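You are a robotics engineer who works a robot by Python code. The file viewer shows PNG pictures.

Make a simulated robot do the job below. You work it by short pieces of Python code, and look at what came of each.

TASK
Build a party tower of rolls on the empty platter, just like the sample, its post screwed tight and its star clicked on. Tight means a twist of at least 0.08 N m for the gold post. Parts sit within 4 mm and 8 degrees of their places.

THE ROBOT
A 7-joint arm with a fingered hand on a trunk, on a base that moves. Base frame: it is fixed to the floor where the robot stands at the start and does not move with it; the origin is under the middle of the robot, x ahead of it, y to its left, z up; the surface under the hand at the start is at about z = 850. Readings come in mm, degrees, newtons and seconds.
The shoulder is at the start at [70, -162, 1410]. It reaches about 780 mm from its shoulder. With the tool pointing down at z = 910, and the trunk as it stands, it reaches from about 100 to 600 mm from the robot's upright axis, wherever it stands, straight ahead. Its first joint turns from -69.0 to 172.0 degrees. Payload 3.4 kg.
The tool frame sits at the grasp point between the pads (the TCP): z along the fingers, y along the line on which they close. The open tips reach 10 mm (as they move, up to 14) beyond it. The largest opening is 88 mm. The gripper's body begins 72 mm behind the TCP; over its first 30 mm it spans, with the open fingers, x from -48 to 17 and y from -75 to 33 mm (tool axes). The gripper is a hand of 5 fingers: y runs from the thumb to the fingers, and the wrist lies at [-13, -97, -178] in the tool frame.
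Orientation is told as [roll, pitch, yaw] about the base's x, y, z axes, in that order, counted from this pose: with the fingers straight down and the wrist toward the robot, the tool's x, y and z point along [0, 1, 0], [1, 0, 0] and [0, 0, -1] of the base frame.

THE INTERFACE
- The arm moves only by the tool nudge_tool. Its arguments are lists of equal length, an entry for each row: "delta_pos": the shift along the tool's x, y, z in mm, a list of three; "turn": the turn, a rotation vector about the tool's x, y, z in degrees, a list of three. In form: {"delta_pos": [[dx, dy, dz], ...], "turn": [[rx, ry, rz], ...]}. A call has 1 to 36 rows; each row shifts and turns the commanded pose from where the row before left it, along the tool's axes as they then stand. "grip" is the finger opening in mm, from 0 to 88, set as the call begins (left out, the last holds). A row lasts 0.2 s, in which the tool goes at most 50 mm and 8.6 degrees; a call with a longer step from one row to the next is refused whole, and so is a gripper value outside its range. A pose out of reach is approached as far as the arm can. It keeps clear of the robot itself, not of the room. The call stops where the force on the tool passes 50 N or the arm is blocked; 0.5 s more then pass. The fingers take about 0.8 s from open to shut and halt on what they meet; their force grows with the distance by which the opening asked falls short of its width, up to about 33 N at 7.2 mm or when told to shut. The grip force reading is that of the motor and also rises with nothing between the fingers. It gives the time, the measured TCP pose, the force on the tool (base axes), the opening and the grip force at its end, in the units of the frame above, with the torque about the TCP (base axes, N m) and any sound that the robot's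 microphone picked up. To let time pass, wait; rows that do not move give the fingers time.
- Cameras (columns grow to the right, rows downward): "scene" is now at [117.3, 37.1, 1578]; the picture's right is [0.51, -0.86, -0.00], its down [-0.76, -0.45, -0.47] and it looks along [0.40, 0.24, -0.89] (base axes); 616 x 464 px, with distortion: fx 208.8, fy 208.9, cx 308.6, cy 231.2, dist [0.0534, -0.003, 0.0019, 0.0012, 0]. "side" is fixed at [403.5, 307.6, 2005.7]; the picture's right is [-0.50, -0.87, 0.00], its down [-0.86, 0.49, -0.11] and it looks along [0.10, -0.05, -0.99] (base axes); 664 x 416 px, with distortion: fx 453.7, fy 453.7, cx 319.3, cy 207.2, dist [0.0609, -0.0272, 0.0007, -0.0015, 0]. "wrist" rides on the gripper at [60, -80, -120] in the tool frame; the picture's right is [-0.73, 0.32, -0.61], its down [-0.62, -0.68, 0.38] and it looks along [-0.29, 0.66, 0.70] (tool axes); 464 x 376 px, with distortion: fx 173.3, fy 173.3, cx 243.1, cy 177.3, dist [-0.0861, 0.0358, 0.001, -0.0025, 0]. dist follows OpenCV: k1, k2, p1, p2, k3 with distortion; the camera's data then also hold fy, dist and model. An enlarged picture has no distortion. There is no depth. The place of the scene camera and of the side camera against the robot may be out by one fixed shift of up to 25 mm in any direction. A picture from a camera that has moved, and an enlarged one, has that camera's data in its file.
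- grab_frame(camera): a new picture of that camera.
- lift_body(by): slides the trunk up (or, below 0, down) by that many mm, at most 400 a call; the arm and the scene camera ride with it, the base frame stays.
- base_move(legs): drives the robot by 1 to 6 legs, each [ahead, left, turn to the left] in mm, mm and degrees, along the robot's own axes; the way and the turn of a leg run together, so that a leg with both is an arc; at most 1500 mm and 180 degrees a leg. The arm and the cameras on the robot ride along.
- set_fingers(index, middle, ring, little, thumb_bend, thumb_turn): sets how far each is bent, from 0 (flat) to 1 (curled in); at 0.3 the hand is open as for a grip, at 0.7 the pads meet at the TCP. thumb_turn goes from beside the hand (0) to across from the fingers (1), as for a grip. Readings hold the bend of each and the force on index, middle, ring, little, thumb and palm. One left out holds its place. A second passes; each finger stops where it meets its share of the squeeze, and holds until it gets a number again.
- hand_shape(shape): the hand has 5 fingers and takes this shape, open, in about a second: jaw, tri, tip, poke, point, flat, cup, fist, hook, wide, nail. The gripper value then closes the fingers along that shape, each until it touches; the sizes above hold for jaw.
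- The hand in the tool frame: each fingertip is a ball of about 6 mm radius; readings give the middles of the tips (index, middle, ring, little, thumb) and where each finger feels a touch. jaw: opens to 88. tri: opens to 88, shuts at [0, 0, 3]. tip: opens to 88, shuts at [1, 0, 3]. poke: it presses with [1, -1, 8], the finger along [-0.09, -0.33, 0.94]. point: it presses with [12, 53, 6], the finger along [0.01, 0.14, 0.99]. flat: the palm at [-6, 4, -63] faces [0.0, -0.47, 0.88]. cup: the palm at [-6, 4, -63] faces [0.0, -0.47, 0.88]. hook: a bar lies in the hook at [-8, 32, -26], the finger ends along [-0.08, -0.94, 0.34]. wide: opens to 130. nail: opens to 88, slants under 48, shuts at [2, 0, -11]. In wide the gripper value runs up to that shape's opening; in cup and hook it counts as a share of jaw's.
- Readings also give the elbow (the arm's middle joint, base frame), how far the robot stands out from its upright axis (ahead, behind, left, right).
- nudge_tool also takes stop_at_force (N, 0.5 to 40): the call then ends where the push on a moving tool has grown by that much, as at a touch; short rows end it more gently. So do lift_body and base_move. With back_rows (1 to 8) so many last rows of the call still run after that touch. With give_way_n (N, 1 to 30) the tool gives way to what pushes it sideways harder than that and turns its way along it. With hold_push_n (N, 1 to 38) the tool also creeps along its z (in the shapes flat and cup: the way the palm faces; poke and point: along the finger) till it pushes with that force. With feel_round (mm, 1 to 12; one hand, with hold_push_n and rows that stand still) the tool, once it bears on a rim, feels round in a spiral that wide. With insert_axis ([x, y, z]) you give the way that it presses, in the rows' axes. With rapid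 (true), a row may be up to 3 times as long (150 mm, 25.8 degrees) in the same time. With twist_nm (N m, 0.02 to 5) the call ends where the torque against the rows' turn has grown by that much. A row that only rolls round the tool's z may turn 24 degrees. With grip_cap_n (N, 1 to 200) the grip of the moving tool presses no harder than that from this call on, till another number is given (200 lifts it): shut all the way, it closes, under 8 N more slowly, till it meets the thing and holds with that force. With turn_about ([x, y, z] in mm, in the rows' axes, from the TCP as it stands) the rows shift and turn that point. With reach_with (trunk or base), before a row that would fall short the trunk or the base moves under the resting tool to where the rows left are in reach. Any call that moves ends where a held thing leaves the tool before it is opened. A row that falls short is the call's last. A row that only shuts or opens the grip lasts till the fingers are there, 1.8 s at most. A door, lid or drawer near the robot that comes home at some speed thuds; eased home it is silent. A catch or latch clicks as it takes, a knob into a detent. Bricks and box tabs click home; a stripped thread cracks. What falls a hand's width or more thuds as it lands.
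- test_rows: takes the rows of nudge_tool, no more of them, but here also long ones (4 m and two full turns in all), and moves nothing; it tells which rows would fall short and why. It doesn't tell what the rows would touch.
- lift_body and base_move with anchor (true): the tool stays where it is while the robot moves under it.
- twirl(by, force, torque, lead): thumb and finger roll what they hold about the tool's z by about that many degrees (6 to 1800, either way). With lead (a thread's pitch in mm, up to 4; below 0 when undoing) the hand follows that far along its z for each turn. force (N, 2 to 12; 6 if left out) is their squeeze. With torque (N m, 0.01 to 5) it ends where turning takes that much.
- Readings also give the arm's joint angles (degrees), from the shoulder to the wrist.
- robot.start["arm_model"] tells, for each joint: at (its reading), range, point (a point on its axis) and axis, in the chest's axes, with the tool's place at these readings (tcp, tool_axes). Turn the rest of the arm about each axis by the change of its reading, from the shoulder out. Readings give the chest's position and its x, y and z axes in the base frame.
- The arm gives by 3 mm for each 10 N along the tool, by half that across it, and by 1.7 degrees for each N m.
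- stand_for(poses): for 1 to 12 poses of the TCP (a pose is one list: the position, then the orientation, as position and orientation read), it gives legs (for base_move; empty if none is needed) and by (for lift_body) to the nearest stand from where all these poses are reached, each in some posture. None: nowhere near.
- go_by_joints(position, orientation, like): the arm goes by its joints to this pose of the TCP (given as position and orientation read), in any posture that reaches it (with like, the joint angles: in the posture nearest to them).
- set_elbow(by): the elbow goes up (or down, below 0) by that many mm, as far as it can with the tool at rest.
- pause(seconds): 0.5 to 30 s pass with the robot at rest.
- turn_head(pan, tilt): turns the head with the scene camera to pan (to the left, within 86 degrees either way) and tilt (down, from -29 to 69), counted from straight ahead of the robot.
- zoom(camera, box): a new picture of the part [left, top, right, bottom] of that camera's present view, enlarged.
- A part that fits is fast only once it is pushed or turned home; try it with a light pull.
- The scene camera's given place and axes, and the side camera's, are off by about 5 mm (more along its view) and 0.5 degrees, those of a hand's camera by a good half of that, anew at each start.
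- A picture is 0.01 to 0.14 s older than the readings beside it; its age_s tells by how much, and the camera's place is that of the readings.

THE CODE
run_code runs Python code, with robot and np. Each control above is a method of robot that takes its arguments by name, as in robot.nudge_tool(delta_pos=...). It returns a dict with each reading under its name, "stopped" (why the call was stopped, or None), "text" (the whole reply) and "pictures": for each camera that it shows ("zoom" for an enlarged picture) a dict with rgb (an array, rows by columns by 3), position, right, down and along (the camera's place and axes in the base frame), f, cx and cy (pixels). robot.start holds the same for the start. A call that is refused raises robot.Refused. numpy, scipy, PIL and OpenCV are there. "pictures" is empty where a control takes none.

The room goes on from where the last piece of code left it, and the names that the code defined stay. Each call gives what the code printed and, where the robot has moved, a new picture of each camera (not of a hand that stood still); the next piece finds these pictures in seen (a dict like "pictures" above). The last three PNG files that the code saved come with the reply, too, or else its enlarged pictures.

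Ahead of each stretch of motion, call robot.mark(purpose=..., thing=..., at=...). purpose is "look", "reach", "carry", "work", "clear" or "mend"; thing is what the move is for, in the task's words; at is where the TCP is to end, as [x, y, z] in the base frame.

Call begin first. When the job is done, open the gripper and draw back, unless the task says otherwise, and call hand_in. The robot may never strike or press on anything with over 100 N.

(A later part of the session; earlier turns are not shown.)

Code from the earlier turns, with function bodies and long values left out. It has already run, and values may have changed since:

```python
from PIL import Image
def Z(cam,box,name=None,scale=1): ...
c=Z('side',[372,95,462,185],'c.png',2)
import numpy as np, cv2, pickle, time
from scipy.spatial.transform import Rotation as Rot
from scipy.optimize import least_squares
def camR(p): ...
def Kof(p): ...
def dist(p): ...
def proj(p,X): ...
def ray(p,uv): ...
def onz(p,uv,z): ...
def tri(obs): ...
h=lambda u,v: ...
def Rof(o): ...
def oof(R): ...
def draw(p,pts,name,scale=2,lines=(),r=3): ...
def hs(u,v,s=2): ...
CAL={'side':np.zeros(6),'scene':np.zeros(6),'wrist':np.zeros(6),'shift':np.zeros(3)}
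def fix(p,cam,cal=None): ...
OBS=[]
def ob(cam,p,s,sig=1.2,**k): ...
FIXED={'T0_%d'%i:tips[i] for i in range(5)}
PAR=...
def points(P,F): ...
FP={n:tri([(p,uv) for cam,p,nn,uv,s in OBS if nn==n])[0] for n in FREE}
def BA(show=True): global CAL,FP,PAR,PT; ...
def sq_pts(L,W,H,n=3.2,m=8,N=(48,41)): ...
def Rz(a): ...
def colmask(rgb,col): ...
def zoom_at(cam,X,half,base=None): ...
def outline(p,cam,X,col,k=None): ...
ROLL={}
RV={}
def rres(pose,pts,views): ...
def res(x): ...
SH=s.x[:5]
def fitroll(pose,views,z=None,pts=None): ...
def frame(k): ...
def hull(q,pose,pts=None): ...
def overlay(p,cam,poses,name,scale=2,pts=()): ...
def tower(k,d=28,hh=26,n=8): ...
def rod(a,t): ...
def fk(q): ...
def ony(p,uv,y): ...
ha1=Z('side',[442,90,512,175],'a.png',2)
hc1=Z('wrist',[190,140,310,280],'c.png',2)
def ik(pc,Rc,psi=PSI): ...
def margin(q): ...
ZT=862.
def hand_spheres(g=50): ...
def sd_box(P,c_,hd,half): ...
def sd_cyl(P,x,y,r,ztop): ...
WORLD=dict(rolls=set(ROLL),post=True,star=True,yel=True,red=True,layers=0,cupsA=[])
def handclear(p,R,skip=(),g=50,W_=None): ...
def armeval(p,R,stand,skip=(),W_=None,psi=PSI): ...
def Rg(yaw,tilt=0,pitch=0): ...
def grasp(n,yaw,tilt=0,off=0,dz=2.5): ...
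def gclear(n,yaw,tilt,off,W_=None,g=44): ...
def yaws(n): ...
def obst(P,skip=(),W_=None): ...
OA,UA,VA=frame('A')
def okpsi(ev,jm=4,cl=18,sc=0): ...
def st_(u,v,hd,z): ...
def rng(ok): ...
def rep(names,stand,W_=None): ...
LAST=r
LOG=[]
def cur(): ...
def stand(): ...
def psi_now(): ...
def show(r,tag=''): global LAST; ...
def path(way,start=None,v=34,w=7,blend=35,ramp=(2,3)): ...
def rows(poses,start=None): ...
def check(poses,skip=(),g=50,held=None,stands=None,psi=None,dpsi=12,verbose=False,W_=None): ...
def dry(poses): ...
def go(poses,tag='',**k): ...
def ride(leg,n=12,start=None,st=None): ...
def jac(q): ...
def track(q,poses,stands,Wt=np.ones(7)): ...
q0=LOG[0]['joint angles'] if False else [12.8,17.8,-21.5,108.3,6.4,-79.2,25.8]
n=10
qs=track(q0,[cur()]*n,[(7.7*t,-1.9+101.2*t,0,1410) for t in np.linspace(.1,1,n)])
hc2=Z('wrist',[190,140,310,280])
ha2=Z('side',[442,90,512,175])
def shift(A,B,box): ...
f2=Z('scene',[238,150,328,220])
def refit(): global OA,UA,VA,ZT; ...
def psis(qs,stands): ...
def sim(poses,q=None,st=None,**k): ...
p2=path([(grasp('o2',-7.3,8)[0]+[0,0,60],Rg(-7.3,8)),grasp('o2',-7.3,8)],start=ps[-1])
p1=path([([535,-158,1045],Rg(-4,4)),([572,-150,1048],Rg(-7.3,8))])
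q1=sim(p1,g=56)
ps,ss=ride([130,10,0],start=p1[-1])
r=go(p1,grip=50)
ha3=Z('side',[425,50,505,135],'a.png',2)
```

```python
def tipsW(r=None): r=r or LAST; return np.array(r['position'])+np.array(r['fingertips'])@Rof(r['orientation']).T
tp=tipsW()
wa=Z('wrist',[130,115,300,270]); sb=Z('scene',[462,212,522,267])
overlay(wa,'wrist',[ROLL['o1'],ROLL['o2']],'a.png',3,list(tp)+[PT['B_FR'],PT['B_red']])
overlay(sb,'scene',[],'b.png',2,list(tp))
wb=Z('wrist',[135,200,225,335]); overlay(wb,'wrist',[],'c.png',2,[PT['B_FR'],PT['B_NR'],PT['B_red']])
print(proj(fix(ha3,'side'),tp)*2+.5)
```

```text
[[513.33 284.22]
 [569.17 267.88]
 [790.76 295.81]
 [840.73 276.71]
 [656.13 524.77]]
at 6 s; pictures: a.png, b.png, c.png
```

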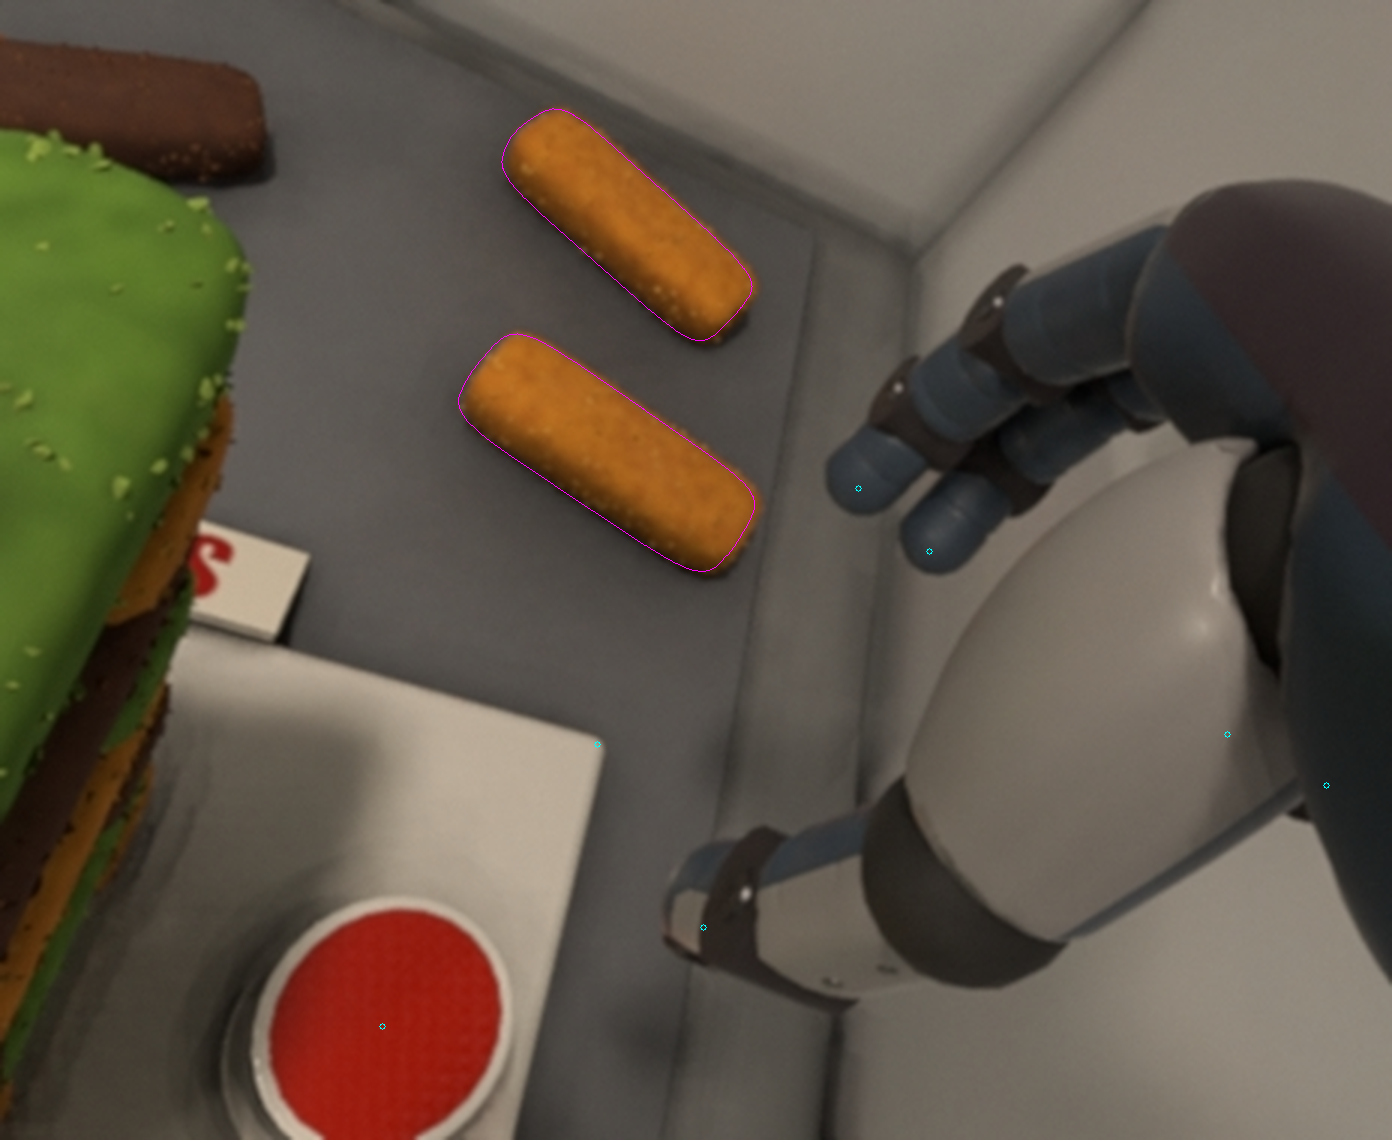

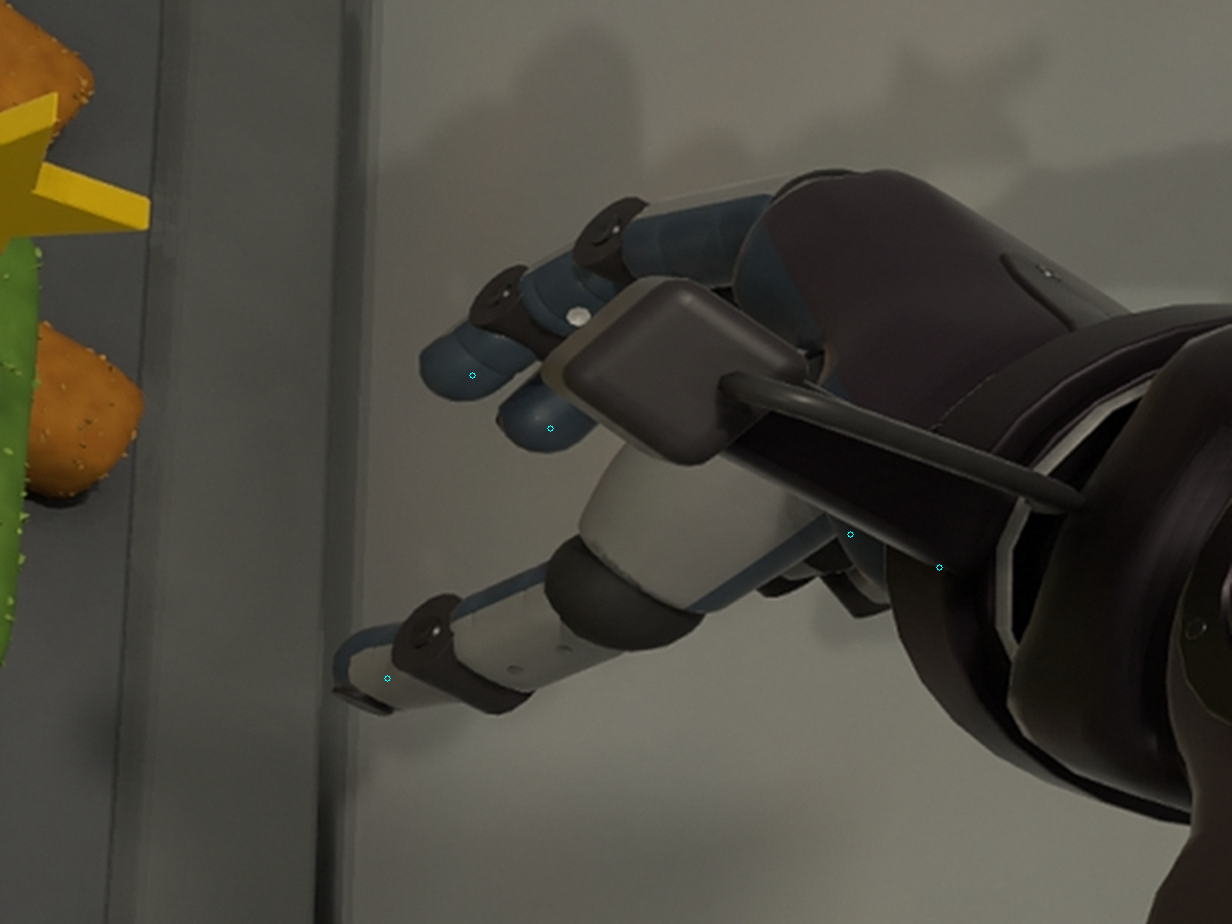

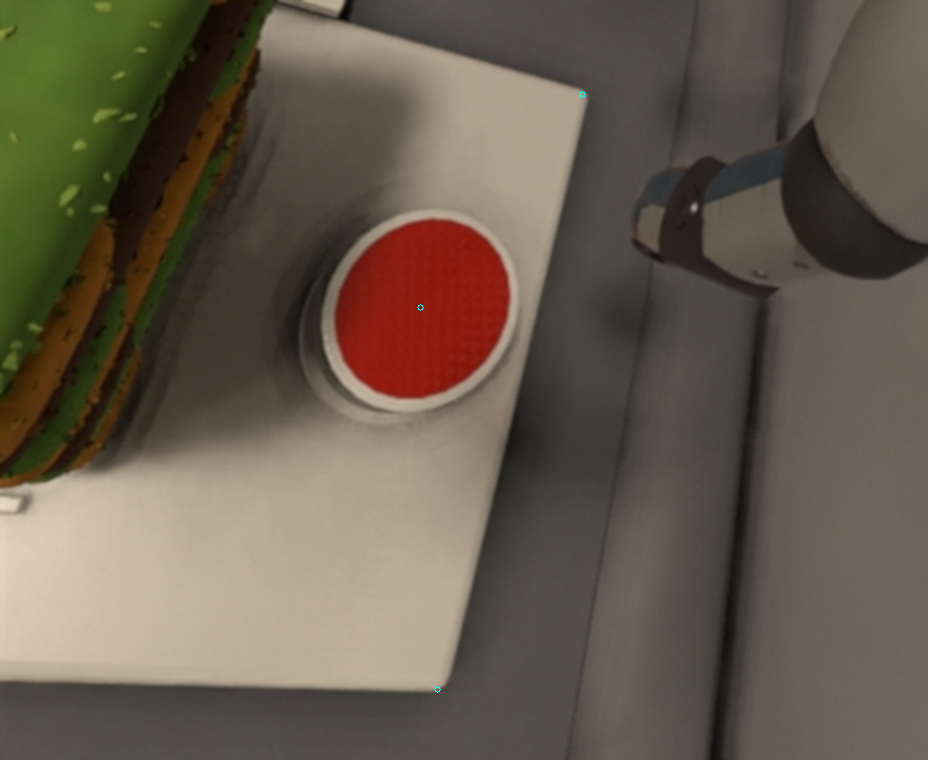

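```python
OBS[:]=[(c_,p,n,uv,s*2.5 if n.startswith('T0') else s) for c_,p,n,uv,s in OBS]
for i in range(5): FIXED['T1_%d'%i]=tp[i]
ob('wrist',wa,3,sig=1.3,T1_0=(864,476),T1_1=(938,537)); ob('wrist',wa,3,sig=3,T1_4=(708,905))
ob('wrist',wb,2,sig=1.5,B_FR=(588,91),B_NR=(446,690),B_red=(422.5,308))
ob('scene',sb,2,sig=2,T1_0=(464,360),T1_1=(543,413),T1_4=(378,668))
ob('side',ha3,2,sig=1.5,T1_0=(506,281),T1_1=(563,261),T1_4=(648,518))
BA()
for n in ('o1','o2'):
    c_,ppm=outline(wa,'wrist',ROLL[n][:3],'o'); RV[n].append(('wrist',wa,c_,ppm))
names=[n for n in ROLL if len(RV[n])>=2 and n not in('g4',)]
s=least_squares(res,np.r_[SH,np.concatenate([ROLL[n] for n in names])],loss='soft_l1',f_scale=.5,max_nfev=10,diff_step=1e-4); SH=s.x[:5]; SP=sq_pts(*SH,N=(32,21)); print(SH)
refit(); print(ROLL['o2'],ROLL['o1'])
ps,ss=ride([130,12,0]); check(ps,stands=ss); print(ps[-1][0])
r=show(robot.base_move(legs=[[130,12,0]]))
```

```text
{'side': array([-0.3 , -0.23, -0.02,  0.12, -1.11, -6.7 ]), 'scene': array([ 0.07, -0.41,  0.14, -0.99,  1.43,  2.48]), 'wrist': array([ 0.45, -0.17,  0.02,  5.76,  2.62, -1.62]), 'shift': array([-4.83, -1.1 ,  6.61])}
{'Ax': (np.float64(606.2), np.float64(1.8)), 'Ay': (np.float64(553.7), np.float64(1.8)), 'Ah': (np.float64(6.2), np.float64(0.2)), 'Bx': (np.float64(522.7), np.float64(0.8)), 'By': (np.float64(-34.7), np.float64(0.7)), 'Bh': (np.float64(8.9), np.float64(0.2)), 'z0': (np.float64(869.4), np.float64(1.4)), 'a': (np.float64(138.7), np.float64(0.4)), 'b': (np.float64(78.8), np.float64(0.3)), 'ring': (np.float64(102.2), np.float64(0.4)), 'hring': (np.float64(8.6), np.float64(0.7)), 'rib': (np.float64(49.3), np.float64(0.3)), 'ribl': (np.float64(34.7), np.float64(0.2)), 'hrib': (np.float64(4.6), np.float64(0.5)), 'hsock': (np.float64(15.4), np.float64(0.8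)), 'hdip': (np.float64(32.5), np.float64(1.0)), 'px': (np.float64(579.9), np.float64(1.1)), 'py': (np.float64(229.2), np.float64(1.1)), 'pz': (np.float64(1096.5), np.float64(1.4)), 'psh': (np.float64(1083.8), np.float64(1.4)), 'phz': (np.float64(876.5), np.float64(1.9)), 'zdip': (np.float64(891.7), np.float64(1.8))}
{'red': array([453.28, 529.49, 891.68]), 'yel': array([733.99, 256.94, 891.81]), 'sign': array([619.66,  36.21, 862.66]), 'star': array([496.11, 216.31, 912.8 ]), 'sR': array([ 526.85,  -56.98, 1130.44]), 'sL': array([ 518.71,  -12.69, 1131.27]), 'sT': array([ 521.94,  -34.16, 1149.34])}
scene A_NR [-1.05 -1.2 ]
scene B_red [-0.48 -2.56]
scene B_ribNR [0.04 1.8 ]
wrist B_NR [2.25 0.46]
wrist B_yel [2.18 0.85]
wrist B_ribNR [-0.45  1.68]
scene T1_4 [ 1.91 -2.12]
[90.78 32.15 26.64  2.96  5.7 ]
roll z 870.863036289299
[ 702.91 -129.65  870.86   82.44] [ 786.91 -101.89  870.86   74.1 ]
12 rows {'hand': (28.5, 'sstar', 13, 3), 'arm': (27.3, 'wallR', 11), 'joint': (10.2, 6, 0), 'self': (81.3, 0)}
[ 698.69 -136.3  1048.8 ]
 t 7.6 p [700.8, -139.3, 1047.7] o [7.7, 0.0, -7.3] F [-1.3, 0.9, -0.4] gap 50.6 gf 0.1 ff [0.0, 0.1, 0.0, 0.0, 0.0, 0.1] | q [23.7, 26.3, -9.7, 88.8, 25.7, -70.5, 18.4] psi 27.0 stand [ 137.5  109.3   -0.2 1410.4]
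at 8 s; pictures: scene, wrist, side
```

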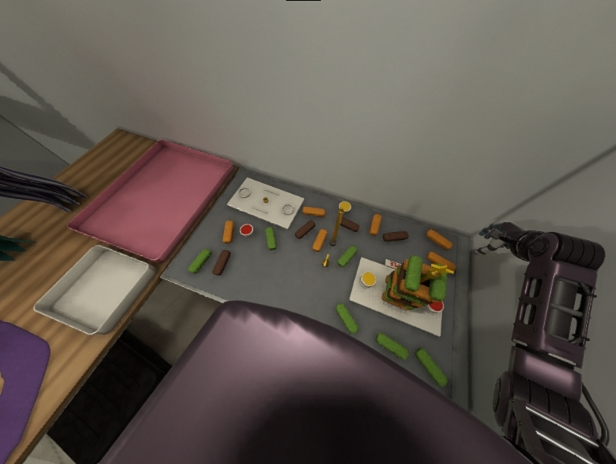

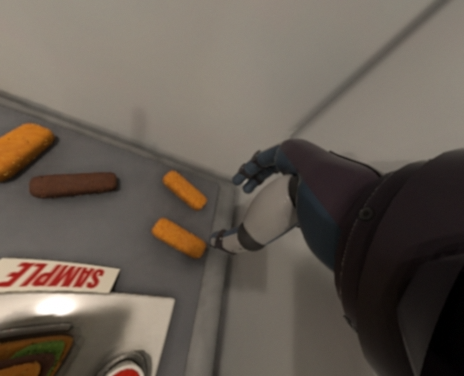

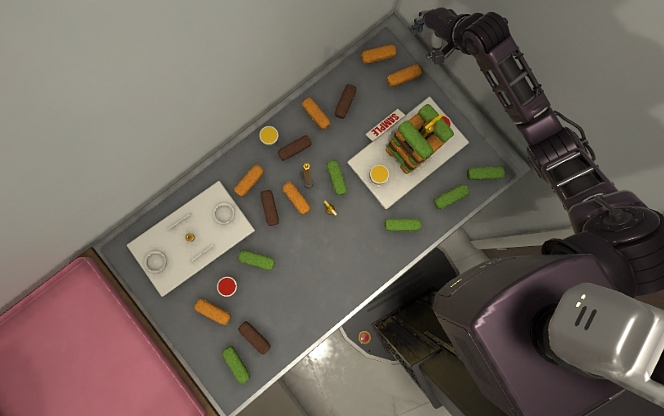

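```python
wc=Z('wrist',[130,160,240,275]); overlay(wc,'wrist',[ROLL['o1'],ROLL['o2']],'a.png',2)
for n in ('o1','o2'):
    c_,ppm=outline(wc,'wrist',ROLL[n][:3],'o'); RV[n].append(('wrist',wc,c_,ppm))
    print(n,ROLL[n],fitroll(ROLL[n],[v for v in RV[n] if v[0]=='wrist']),fitroll(ROLL[n],RV[n]))
yaw=ROLL['o2'][3]-90
p2=path([(grasp('o2',yaw,8)[0]+[0,0,38],Rg(yaw,8))],v=30); sim(p2,skip=('o2',)); dry(p2)
r=go(p2)
wd=Z('wrist',[130,150,290,300]); overlay(wd,'wrist',[ROLL['o1'],ROLL['o2']],'b.png',2)
sd=Z('side',[365,30,475,130]); overlay(sd,'side',[ROLL['o1'],ROLL['o2']],'c.png',2,tipsW())
```

```text
o1 [ 786.91 -101.89  870.86   74.1 ] (array([ 787.72, -101.93,  869.43,   73.9 ]), 0.27) (array([ 787.26, -101.9 ,  870.32,   74.04]), 0.17)
o2 [ 702.91 -129.65  870.86   82.44] (array([ 703.3 , -129.63,  870.19,   82.23]), 0.21) (array([ 703.19, -129.63,  870.3 ,   82.35]), 0.18)
psi [28. 28. 26. 26. 26. 26. 26. 26.] q end [ 23.  19. -13.  60.  25. -43.  10.]
8 rows {'hand': (25.2, 'sample', 13, 5), 'arm': (24.2, 'wallR', 0), 'joint': (12.7, 6, 0), 'self': (70.2, 7)}
every row is in reach
 t 9.5 p [702.4, -127.7, 912.2] o [7.8, -0.1, -7.3] F [1.1, 0.1, 0.5] gap 50.6 gf 0.0 ff [0.0, 0.1, 0.0, 0.0, 0.1, 0.1] | q [23.1, 19.1, -13.1, 61.2, 23.7, -44.0, 11.0] psi 24.0 stand [ 137.1  109.2   -0.2 1410.4]  
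   extra {"joints allow a turn about the tool's z of": [80.0, -50.0]}
at 10 s; pictures: scene, wrist, side, a.png, b.png, c.png
```

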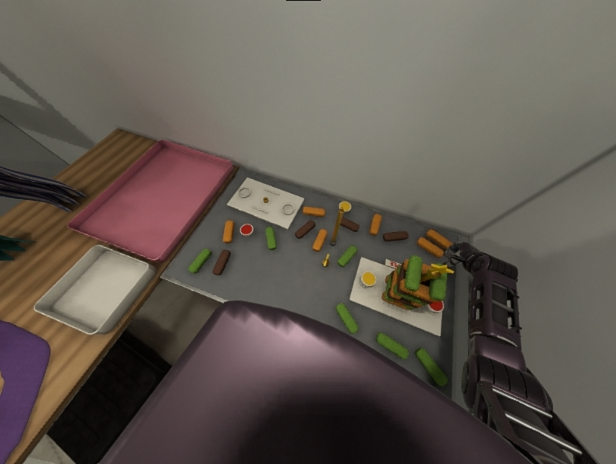

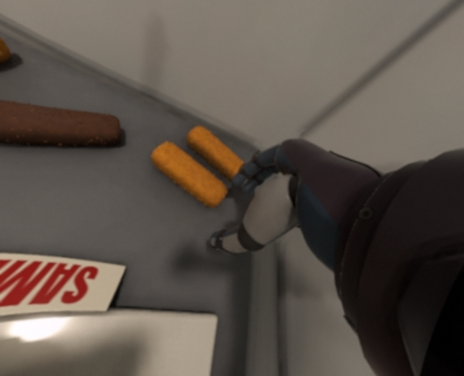

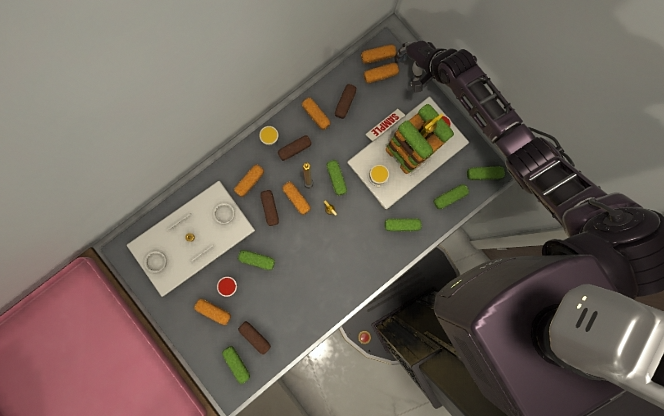

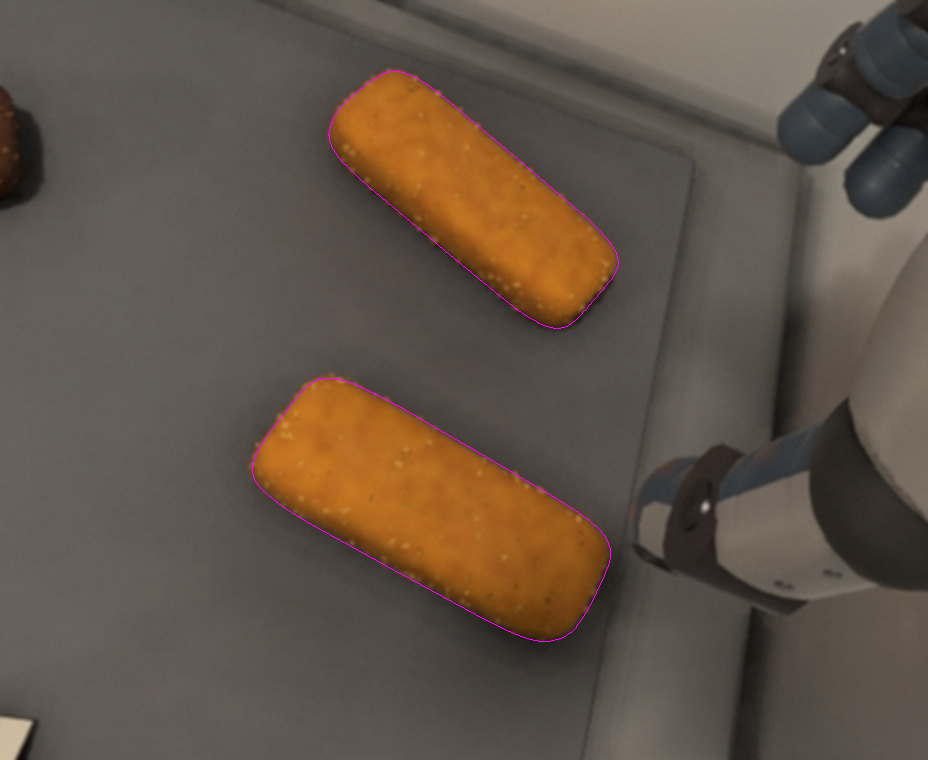

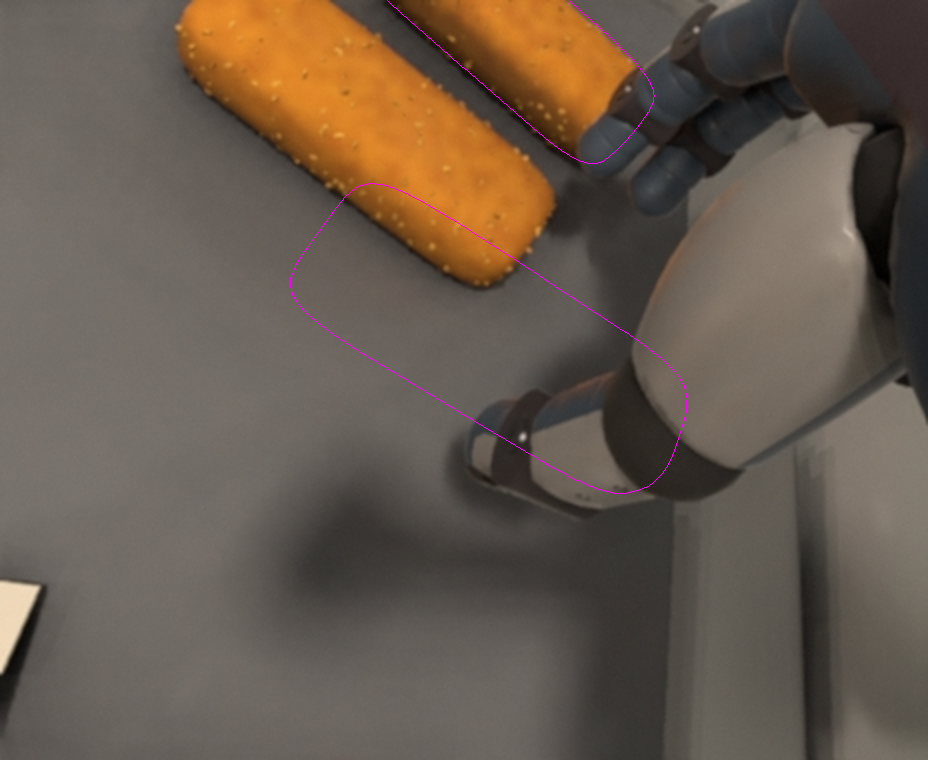

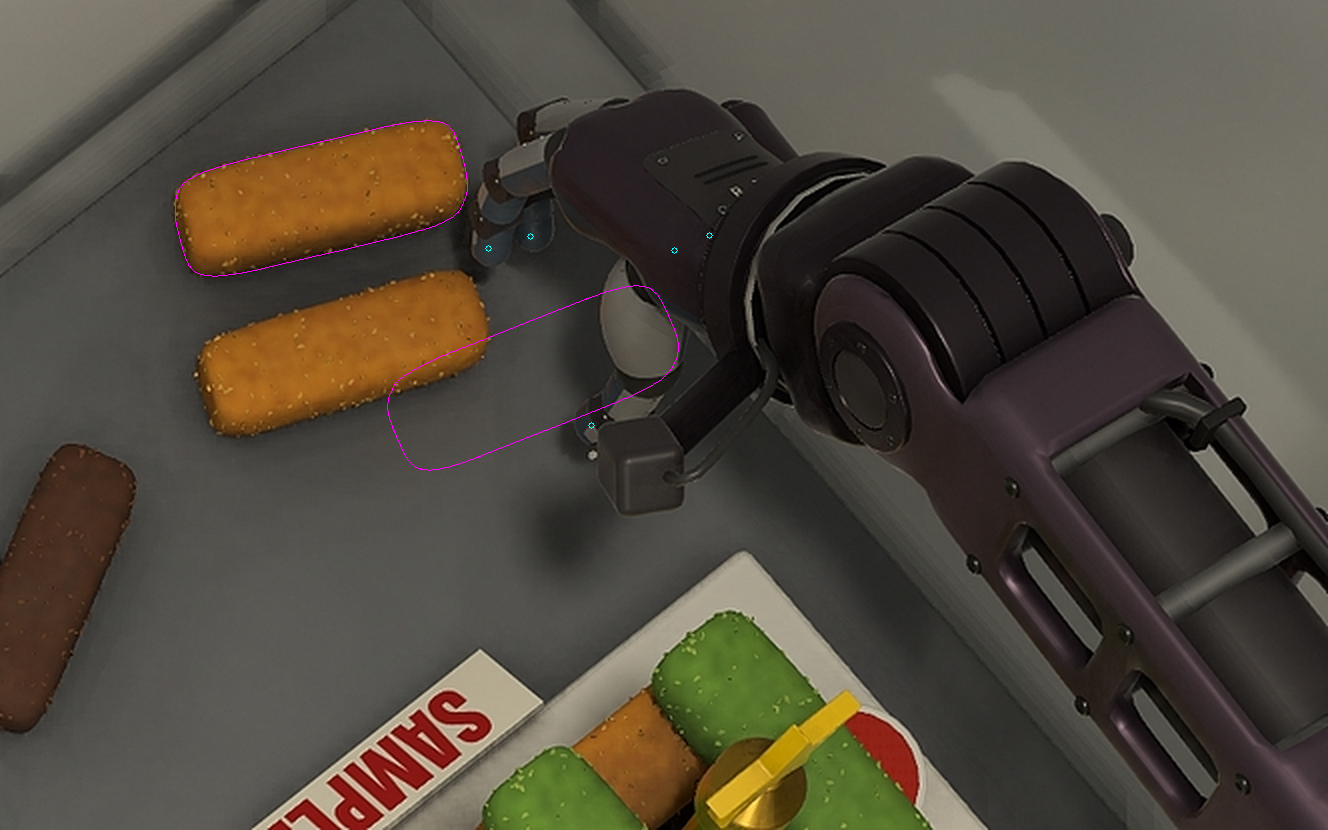

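```python
ZR=870.3
def remeasure(n,guess=None,cams=('side',),half=64):
    X=np.array(ROLL[n] if guess is None else guess,float); vs=[]
    for cam in cams:
        p=zoom_at(cam,X[:3],half); c_,ppm=outline(p,cam,X[:3],n[0]); vs.append((cam,p,c_,ppm))
    x,e_=fitroll(X,vs,ZR); return x,e_,vs
g_=np.r_[onz(fix(sd,'side'),h(343,353),ZR),76]
x,e_,vs=remeasure('o2',g_,('side','wrist')); print(x,e_,[fitroll(x,[v],ZR) for v in vs],fitroll(x,vs)); ROLL['o2']=x; RV['o2']=vs
for n in ROLL:
    if n=='o2': continue
    x,e_,vs=remeasure(n); print(n,x,e_,x-ROLL[n])
    if e_<.3: ROLL[n]=x
dd=Rz(ROLL['o2'][3]).T@(ROLL['o1'][:3]-ROLL['o2'][:3]); print(dd)
Image.new('RGB',(8,8)).save('a.png')
```

```text
[739.14 -83.23 870.3   77.04] 1.03 [(array([739.72, -81.9 , 870.3 ,  77.26]), 0.12), (array([738.12, -84.39, 870.3 ,  76.98]), 0.19)] (array([740.6 , -83.34, 867.07,  77.16]), 0.29)
o1 [ 787.28 -101.99  870.3    74.13] 0.08 [ 0.37 -0.11 -0.56  0.02]
o3 [729.24 121.29 870.3    8.85] 0.09 [ 0.1  -0.17 -0.56  0.03]
o4 [661.14 357.38 870.3  110.3 ] 0.07 [ 0.2  -0.19 -0.56 -0.12]
o5 [561.76 275.22 870.3    7.17] 0.09 [ 0.12 -0.05 -0.56  0.04]
o6 [417.9  592.96 870.3   32.79] 0.1 [-0.1   0.07 -0.56  0.05]
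g1 [556.53 159.27 870.3  168.36] 0.08 [ 0.18 -0.1  -0.56  0.06]
g2 [368.16  74.44 870.3   60.82] 0.09 [ 0.04 -0.17 -0.56  0.11]
g3 [368.92 -69.11 870.3   88.22] 0.15 [ 0.05 -0.24 -0.56 -0.15]
g4 [ 376.99 -176.63  870.3    62.78] 0.3 [ 0.07 -0.17 -0.56 -0.03]
g5 [475.3  438.87 870.3   44.14] 0.08 [ 0.04 -0.01 -0.56 -0.05]
g6 [278.96 602.31 870.3    2.8 ] 0.06 [-0.15  0.05 -0.56 -0.02]
b1 [719.84  38.17 870.3  127.19] 0.12 [ 0.18 -0.2  -0.56 -0.2 ]
b2 [677.94 214.72 870.3   90.18] 0.09 [ 0.12 -0.14 -0.56 -0.09]
b3 [573.5  346.66 870.3  164.1 ] 0.08 [ 0.08  0.01 -0.56  0.05]
b4 [312.07 534.01 870.3   16.39] 0.09 [-0.12  0.18 -0.56  0.07]
[ -7.48 -51.13   0.  ]
at 10 s; pictures: a.png
```

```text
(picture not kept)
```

```python
we=Z('wrist',[60,245,240,376]); overlay(we,'wrist',[],'a.png',2,[PT['B_FR'],PT['sign']])
wf=Z('wrist',[0,80,260,220]); overlay(wf,'wrist',[ROLL['b1'],ROLL['o1'],ROLL['o2']],'b.png',2)
sc_=Z('scene',[225,165,315,235]); overlay(sc_,'scene',[ROLL[n] for n in ROLL],'c.png',2,[PT[k] for k in PT if k[0]=='A'])
```

```text
at 10 s; pictures: a.png, b.png, c.png
```

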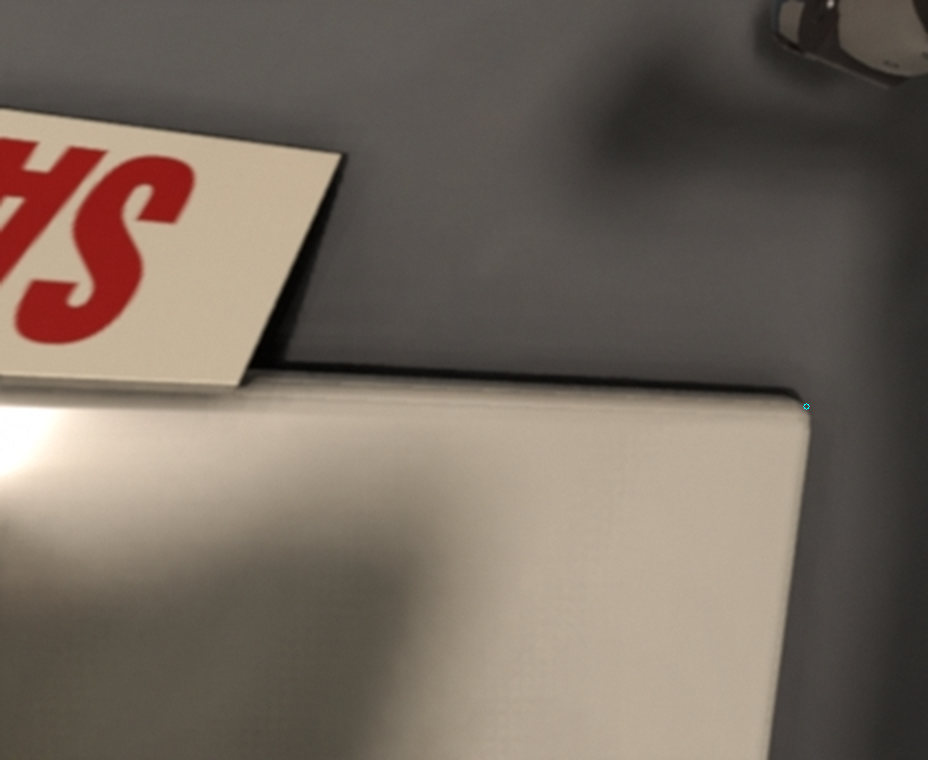

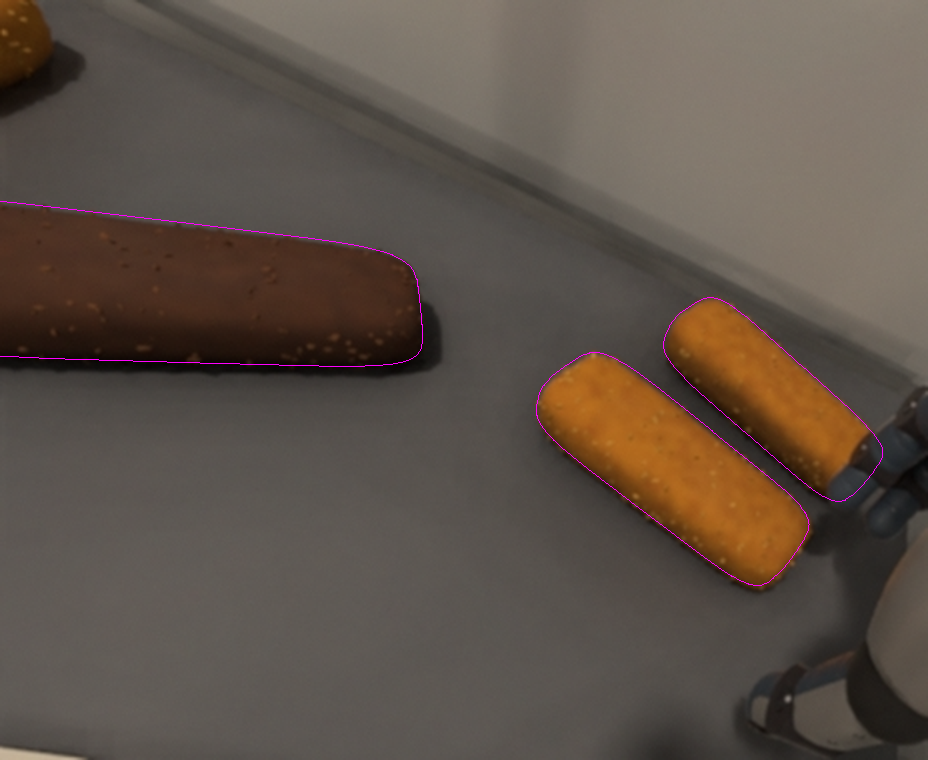

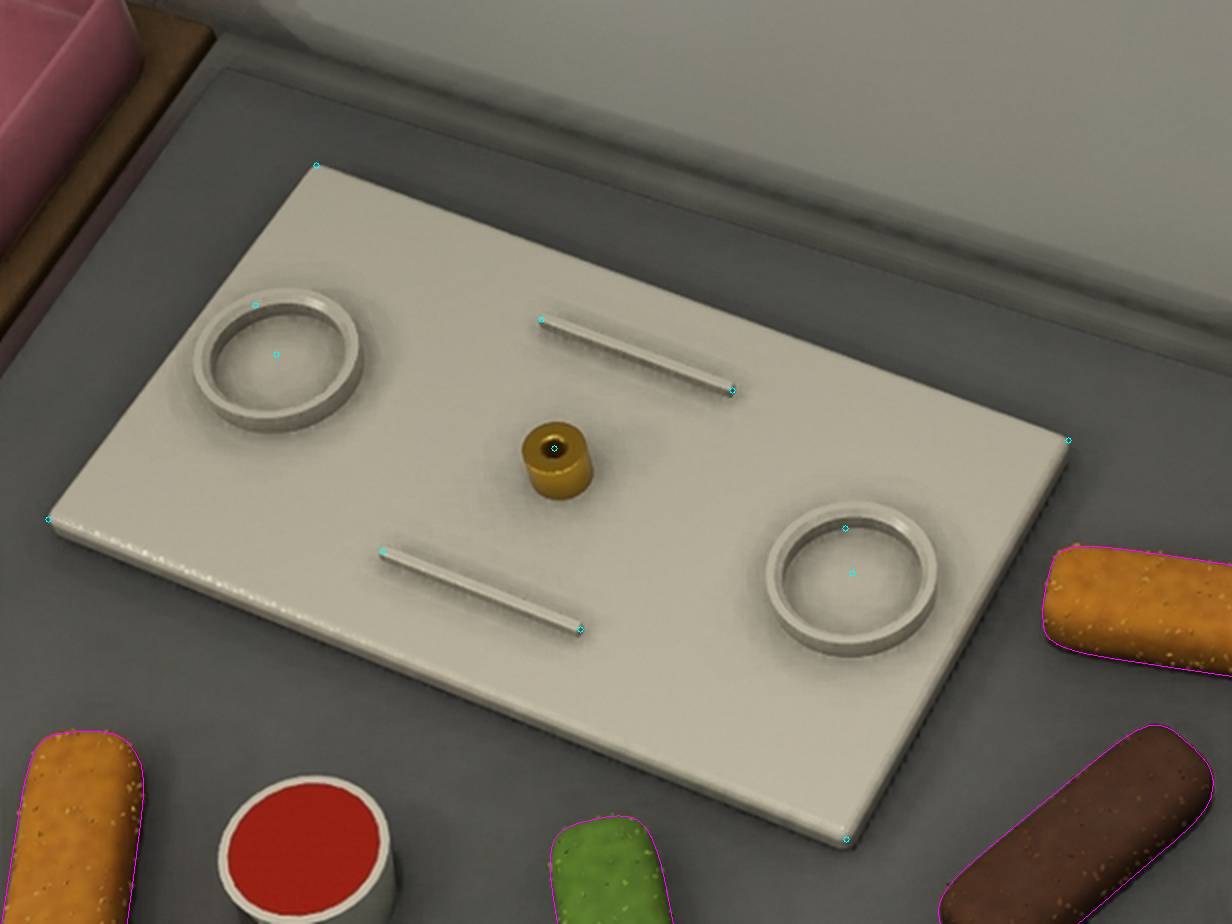

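```python
ob('wrist',we,2,signR=(343,153),signN=(238,387)); ob('wrist',wa,3,sig=.8,signR=(309,554),signN=(274,639))
ob('side',sd,2,signR=(481,649),signN=(543,703)); ob('side',c,2,signR=(486,125),signN=(556,184))
for n in('signR','signN'): FP[n]=tri([(fix(p,cam),uv) for cam,p,nn,uv,s in OBS if nn==n])[0]
tp=tipsW()
for i in range(5): FIXED['T2_%d'%i]=tp[i]
ob('side',sd,2,sig=1.5,T2_0=(490,248),T2_1=(535,233))
ob('wrist',wd,2,sig=1.3,T2_0=(605,148),T2_1=(655,190))
ob('scene',sc_,2,A_FL=(317,163),A_FR=(1069,440),A_NR=(847,841),A_NL=(48,519),A_ringL=(276,353),A_ringR=(851,572),A_sock=(554,446),A_ribFL=(540,319),A_ribFR=(733,389),A_ribNL=(382,550),A_ribNR=(580,628),red=(304,848))
def rollob(name,pose,v,sig=.3):
    cam,p,c_,ppm=v; x,e_=fitroll(pose,[v],pose[2]); uv=proj(fix(p,cam),x[:3])[0]
    OBS.append((cam,{k:v_ for k,v_ in p.items() if k!='rgb'},name,uv,max(sig*ppm,.7)))
    if name not in FP: FP[name]=x[:3].copy()
for n in ROLL:
    if len(RV[n])>1 and n not in('g4',):
        for v in RV[n]: rollob('R_'+n,ROLL[n],v,.3 if n!='b1' else .6)
def vkey(cam,p): return None if cam=='side' else (cam,)+tuple(np.round(p['position']).astype(int))
def BA(show=True):
    global CAL,PAR,FP,PT,ZR
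    pk=list(PAR); fk_=list(FP); vk=sorted({vkey(c_,p) for c_,p,_,_,_ in OBS}-{None}); n1=21+len(pk); n2=n1+3*len(fk_)
    groups={}
    for i,(cam,p,n,uv,s) in enumerate(OBS): groups.setdefault((cam,tuple(p['position']),p['f'],p['cx'],p['cy']),[]).append(i)
    def un(x): return {'side':x[:6],'scene':x[6:12],'wrist':x[12:18],'shift':x[18:21]},dict(zip(pk,x[21:n1])),dict(zip(fk_,x[n1:n2].reshape(-1,3))),dict(zip(vk,x[n2:].reshape(-1,6)))
    def res(x,det=False):
        cal,P,F,N=un(x); pt=points(P,F); r=np.zeros((len(OBS),2))
        for idx in groups.values():
            cam,p=OBS[idx[0]][:2]; k=vkey(cam,p); q=fix(p,cam,dict(cal,**{cam:cal[cam]+N[k]}) if k else cal)
            r[idx]=(proj(q,[pt[OBS[i][2]] for i in idx])-[OBS[i][3] for i in idx])/np.array([OBS[i][4] for i in idx])[:,None]
        if det: return r
        r=[r.ravel(),cal['side']/[.5,.5,.5,4,4,7],cal['scene']/[.5,.5,.5,4,4,7],cal['wrist']/[.3,.3,.3,3,3,4],cal['shift']/12,(x[n2:].reshape(-1,6)/[.06,.06,.06,.4,.4,.4]).ravel()]
        r.append([(F['red'][2]-P['zdip'])/.3,(F['yel'][2]-P['zdip'])/.3,(F['sR'][2]-F['sL'][2])/1.]+[(F[k][2]-P['zr'])/.2 for k in F if k.startswith('R_')])
        return np.concatenate(r)
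    x0=np.concatenate([CAL['side'],CAL['scene'],CAL['wrist'],CAL['shift'],list(PAR.values()),np.ravel(list(FP.values())),np.zeros(6*len(vk))])
    s=least_squares(res,x0,loss='soft_l1',f_scale=2,x_scale='jac',max_nfev=25); CAL,PAR,FP,N=un(s.x); PT=points(PAR,FP); ZR=PAR['zr']
    sd_=np.sqrt(np.diag(np.linalg.pinv(s.jac.T@s.jac)))
    if show:
        print(CAL); print(', '.join('%s %.1f(%.1f)'%(k,v,sd_[21+i]) for i,(k,v) in enumerate(PAR.items()))); print({k:v for k,v in FP.items() if k[:2]!='R_'}); print({k[:1]+tuple(map(int,k[1:])):v for k,v in N.items()})
        for (cam,p,n,uv,sg),r in zip(OBS,res(s.x,True)):
            if np.linalg.norm(r)>1.6: print(cam,n,r*sg)
PAR['zr']=870.
t0=time.time(); BA(); print(time.time()-t0)
for n in ROLL: ROLL[n],_=fitroll(ROLL[n],RV[n],ZR)
print([fitroll(ROLL['o2'],[v],ZR) for v in RV['o2']],ROLL['o1'])
```

```text
{'side': array([-0.29, -0.2 ,  0.02,  0.35, -0.74, -6.54]), 'scene': array([ 0.11, -0.37,  0.2 , -0.72,  1.12,  3.  ]), 'wrist': array([ 0.42, -0.1 ,  0.19,  5.36,  2.44, -0.82]), 'shift': array([-4.79, -1.76,  5.91])}
Ax 606.1(1.6), Ay 553.9(1.9), Ah 6.2(0.2), Bx 523.1(0.7), By -35.0(0.6), Bh 9.0(0.1), z0 867.4(1.5), a 138.9(0.4), b 78.9(0.3), ring 102.2(0.4), hring 8.7(0.6), rib 49.3(0.2), ribl 34.7(0.2), hrib 4.6(0.4), hsock 15.6(0.7), hdip 33.0(0.9), px 580.0(1.0), py 229.0(1.1), pz 1094.9(1.4), psh 1082.2(1.4), phz 874.7(2.0), zdip 889.6(1.9), zr 868.7(1.4)
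{'red': array([453.22, 529.54, 889.57]), 'yel': array([734.3 , 256.95, 889.62]), 'sign': array([619.91,  35.98, 860.78]), 'star': array([496.14, 216.1 , 910.98]), 'sR': array([ 526.78,  -57.08, 1129.67]), 'sL': array([ 518.69,  -12.91, 1130.27]), 'sT': array([ 522.02,  -34.41, 1148.16]), 'signR': array([637.34, -72.38, 862.57]), 'signN': array([609.97, -76.77, 873.74])}
{('scene', 117, 37, 1578): array([ 0.  ,  0.  , -0.01, -0.04,  0.07,  0.05]), ('scene', 122, 136, 1578): array([-0.  , -0.03,  0.01,  0.1 , -0.04, -0.06]), ('scene', 123, 137, 1578): array([-0.  ,  0.01,  0.01, -0.01, -0.03,  0.01]), ('scene', 254, 148, 1578): array([ 0.01,  0.02,  0.  , -0.06,  0.01,  0.01]), ('wrist', 407, -68, 1144): array([ 0.03, -0.04,  0.02,  0.41,  0.22,  0.07]), ('wrist', 496, -94, 1175): array([ 0.  ,  0.01, -0.02,  0.06,  0.09, -0.02]), ('wrist', 628, -84, 1175): array([ 0.02, -0.02,  0.01,  0.17,  0.2 ,  0.04]), ('wrist', 629, -75, 1040): array([-0.05,  0.05,  0.  , -0.68, -0.55, -0.1 ])}
scene B_red [-0.39 -2.76]
wrist B_yel [2.53 0.95]
side R_o2 [2.19 0.03]
wrist R_o2 [-0.7  -1.98]
40.10546946525574
[(array([740.03, -82.01, 868.73,  77.29]), 0.13), (array([738.9 , -84.01, 868.73,  77.24]), 0.37)] [ 787.77 -101.71  868.73   74.23]
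at 10 s; pictures: none, as the robot has not moved
```

```python
ZT=ZR-13; OA,UA,VA=frame('A')
ROLL['o2']=np.array([739.1,-83.6,ZR,77.25]); yaw=-12.75
def brief(poses,q=None,st=None,**k):
    import io,contextlib
    with contextlib.redirect_stdout(io.StringIO()):
        q=LAST['joint angles'] if q is None else q; ss=st if isinstance(st,list) else [st or stand()]*len(poses); qs=track(q,poses,ss); ps=psis(qs,ss); w=check(poses,stands=ss,psi=ps,**k)
    return qs[-1],ps[-1],w
x0,y0,h0,z0=stand()
for leg in ([50,-40],[60,-60],[80,-60],[80,-80]):
    ss=[(x0+leg[0]*t,y0+leg[1]*t,h0,z0) for t in np.linspace(.2,1,5)]; qa,psa,w=brief([cur()]*5,st=ss,skip=('o2',)); print(leg,w['arm'],psa)
    for tilt in (8,14,20):
        p,R=grasp('o2',yaw,tilt); pp=path([(p+[0,0,32],R),(p,R)],v=15); qb,psb,w=brief(pp,qa,ss[-1],skip=('o2','o1'),g=40,dpsi=8); print('   ',tilt,np.round(qb),psb,w['hand'],w['arm'],w['joint'])
```

```text
[50, -40] (29.5, 'sample', 2) 24.000000000000004
    8 [ 20.   7. -12.  58.   2. -40.  27.] 14.0 (16.6, 'sample', 0, 4) (-15.8, 'sample', 7) (29.6, 2, 7)
    14 [ 20.   9. -12.  57.  12. -36.  23.] 16.0 (22.5, 'sample', 0, 4) (-3.3, 'sample', 7) (31.6, 2, 7)
    20 [ 20.  10. -12.  55.  24. -33.  17.] 18.0 (27.4, 'sample', 13, 0) (7.4, 'sample', 7) (32.1, 6, 0)
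[60, -60] (19.7, 'wallR', 4) 22.0
    8 [ 18.   5. -13.  61.  -1. -41.  30.] 12.000000000000002 (16.6, 'sample', 0, 4) (-13.7, 'sample', 7) (27.6, 2, 7)
    14 [ 18.   7. -12.  61.   8. -38.  26.] 14.0 (22.5, 'sample', 0, 4) (-1.1, 'sample', 7) (29.7, 2, 7)
    20 [ 17.   9. -12.  60.  19. -34.  21.] 16.0 (27.4, 'sample', 13, 0) (10.3, 'sample', 7) (30.6, 6, 0)
[80, -60] (15.5, 'wallR', 4) 22.0
    8 [ 14.   5. -12.  68.  -2. -43.  30.] 12.000000000000002 (16.6, 'sample', 0, 4) (-13.9, 'sample', 7) (28.2, 2, 7)
    14 [ 13.   7. -12.  67.   7. -40.  27.] 14.0 (22.5, 'sample', 0, 4) (-2.2, 'sample', 7) (29.3, 6, 0)
    20 [ 13.   9. -12.  66.  17. -36.  23.] 16.0 (27.4, 'sample', 13, 0) (9.9, 'sample', 7) (29.6, 6, 0)
[80, -80] (7.1, 'wallR', 4) 20.0
    8 [ 14.   3. -13.  67.  -5. -44.  32.] 10.0 (16.6, 'sample', 0, 4) (-11.4, 'sample', 7) (26.0, 2, 6)
    14 [ 13.   5. -12.  67.   4. -40.  29.] 12.000000000000002 (22.5, 'sample', 0, 4) (1.4, 'sample', 7) (28.1, 2, 7)
    20 [ 13.   7. -12.  66.  14. -36.  25.] 14.0 (27.4, 'sample', 13, 0) (13.6, 'sample', 7) (28.8, 6, 0)
at 10 s; pictures: none, as the robot has not moved
```

```python
ps=np.radians([10,20,30,40,50,60,75,90])
for n,yaw_ in (('o2',-12.75),('o1',-15.8)):
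  print(n)
  for st in [(170,109,0,1410),(200,109,0,1410),(240,109,0,1410),(200,70,0,1410),(240,70,0,1410),(240,109,0,1450),(270,70,0,1450),(270,150,0,1450)]:
    for tilt in (12,20):
        p,R=grasp(n,yaw_,tilt); ev=armeval(p,R,st,psi=ps)
        print(st,tilt,'far' if ev is None else ' '.join('%d%s'%(c_,w[:5]) for c_,w in zip(ev['cl'],ev['cw']))+' q4 %d'%ev['q'][0,3])
```

```text
o2
(170, 109, 0, 1410) 12 -11sampl -6sampl 0sampl 2sampl 5sampl 7sampl 9sampl 12sampl q4 49
(170, 109, 0, 1410) 20 0sampl 7sampl 14sampl 18sampl 22sampl 24sampl 26sampl 27sampl q4 45
(200, 109, 0, 1410) 12 -14sampl -5sampl 1sampl 5sampl 7sampl 10sampl 14sampl 16sampl q4 60
(200, 109, 0, 1410) 20 -3sampl 5sampl 15sampl 22sampl 25sampl 27sampl 25wallR 15wallR q4 58
(240, 109, 0, 1410) 12 -18sampl -6sampl 3sampl 7sampl 10sampl 13sampl 4wallR -8wallR q4 72
(240, 109, 0, 1410) 20 -6sampl 5sampl 17sampl 24sampl 27sampl 21wallR 0wallR -12wallR q4 70
(200, 70, 0, 1410) 12 -5sampl 1sampl 5sampl 9sampl 12sampl 14sampl 5wallR -3wallR q4 62
(200, 70, 0, 1410) 20 6sampl 16sampl 23sampl 26sampl 29sampl 15wallR 0wallR -9wallR q4 60
(240, 70, 0, 1410) 12 -7sampl 3sampl 7sampl 11sampl 15sampl -1wallR -20wallR -31wallR q4 73
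(240, 70, 0, 1410) 20 5sampl 18sampl 25sampl 29sampl 11wallR -5wallR -26wallR -37wallR q4 72
(240, 109, 0, 1450) 12 -9sampl -3sampl 2sampl 5sampl 8sampl 11sampl 14sampl 17sampl q4 59
(240, 109, 0, 1450) 20 4sampl 11sampl 17sampl 22sampl 24sampl 27sampl 28wallR 18wallR q4 55
(270, 70, 0, 1450) 12 -2sampl 3sampl 7sampl 11sampl 14sampl 6wallR -12wallR -22wallR q4 68
(270, 70, 0, 1450) 20 10sampl 19sampl 24sampl 28sampl 19wallR 2wallR -16wallR -27wallR q4 66
(270, 150, 0, 1450) 12 -17sampl -11sampl -3sampl 2sampl 5sampl 8sampl 12sampl 16sampl q4 64
(270, 150, 0, 1450) 20 -6sampl 1sampl 9sampl 16sampl 21sampl 24sampl 28sampl 29wallR q4 60
o1
(170, 109, 0, 1410) 12 far
(170, 109, 0, 1410) 20 far
(200, 109, 0, 1410) 12 5sstar 12sstar 18sampl 22sampl 25sampl 29sampl 34sampl 39sampl q4 38
(200, 109, 0, 1410) 20 16sstar 23sstar 28sampl 33sampl 36sampl 39sampl 40wallR 40wallR q4 34
(240, 109, 0, 1410) 12 0sampl 9sampl 18sampl 25sampl 31sampl 37sampl 23wallR 13wallR q4 57
(240, 109, 0, 1410) 20 9sampl 20sampl 30sampl 39sampl 40wallR 34wallR 19wallR 10wallR q4 54
(200, 70, 0, 1410) 12 14sampl 20sampl 24sampl 28sampl 32sampl 36sampl 37wallR 32wallR q4 41
(200, 70, 0, 1410) 20 25sampl 31sampl 37sampl 40wallR 40wallR 40wallR 32wallR 27wallR q4 39
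(240, 70, 0, 1410) 12 9sampl 19sampl 27sampl 33sampl 27wallR 13wallR -2wallR -10wallR q4 59
(240, 70, 0, 1410) 20 19sampl 31sampl 40wallR 36wallR 21wallR 7wallR -7wallR -16wallR q4 57
(240, 109, 0, 1450) 12 3sstar 12sstar 20sstar 26sampl 30sampl 34sampl 40sampl 45sampl q4 39
(240, 109, 0, 1450) 20 13sstar 21sstar 28sstar 36sstar 40sampl 40wallR 40wallR 40wallR q4 34
(270, 70, 0, 1450) 12 17sampl 23sampl 29sampl 35sampl 33wallR 20wallR 6wallR -1wallR q4 54
(270, 70, 0, 1450) 20 27sampl 36sampl 40wallR 40wallR 28wallR 16wallR 1wallR -6wallR q4 52
(270, 150, 0, 1450) 12 -13sstar -2sstar 8sstar 19sstar 26sampl 32sampl 39sampl 46sampl q4 48
(270, 150, 0, 1450) 20 -5sstar 5sstar 15sstar 25sstar 35sstar 40wallR 40wallR 40wallR q4 43
at 10 s; pictures: none, as the robot has not moved
```

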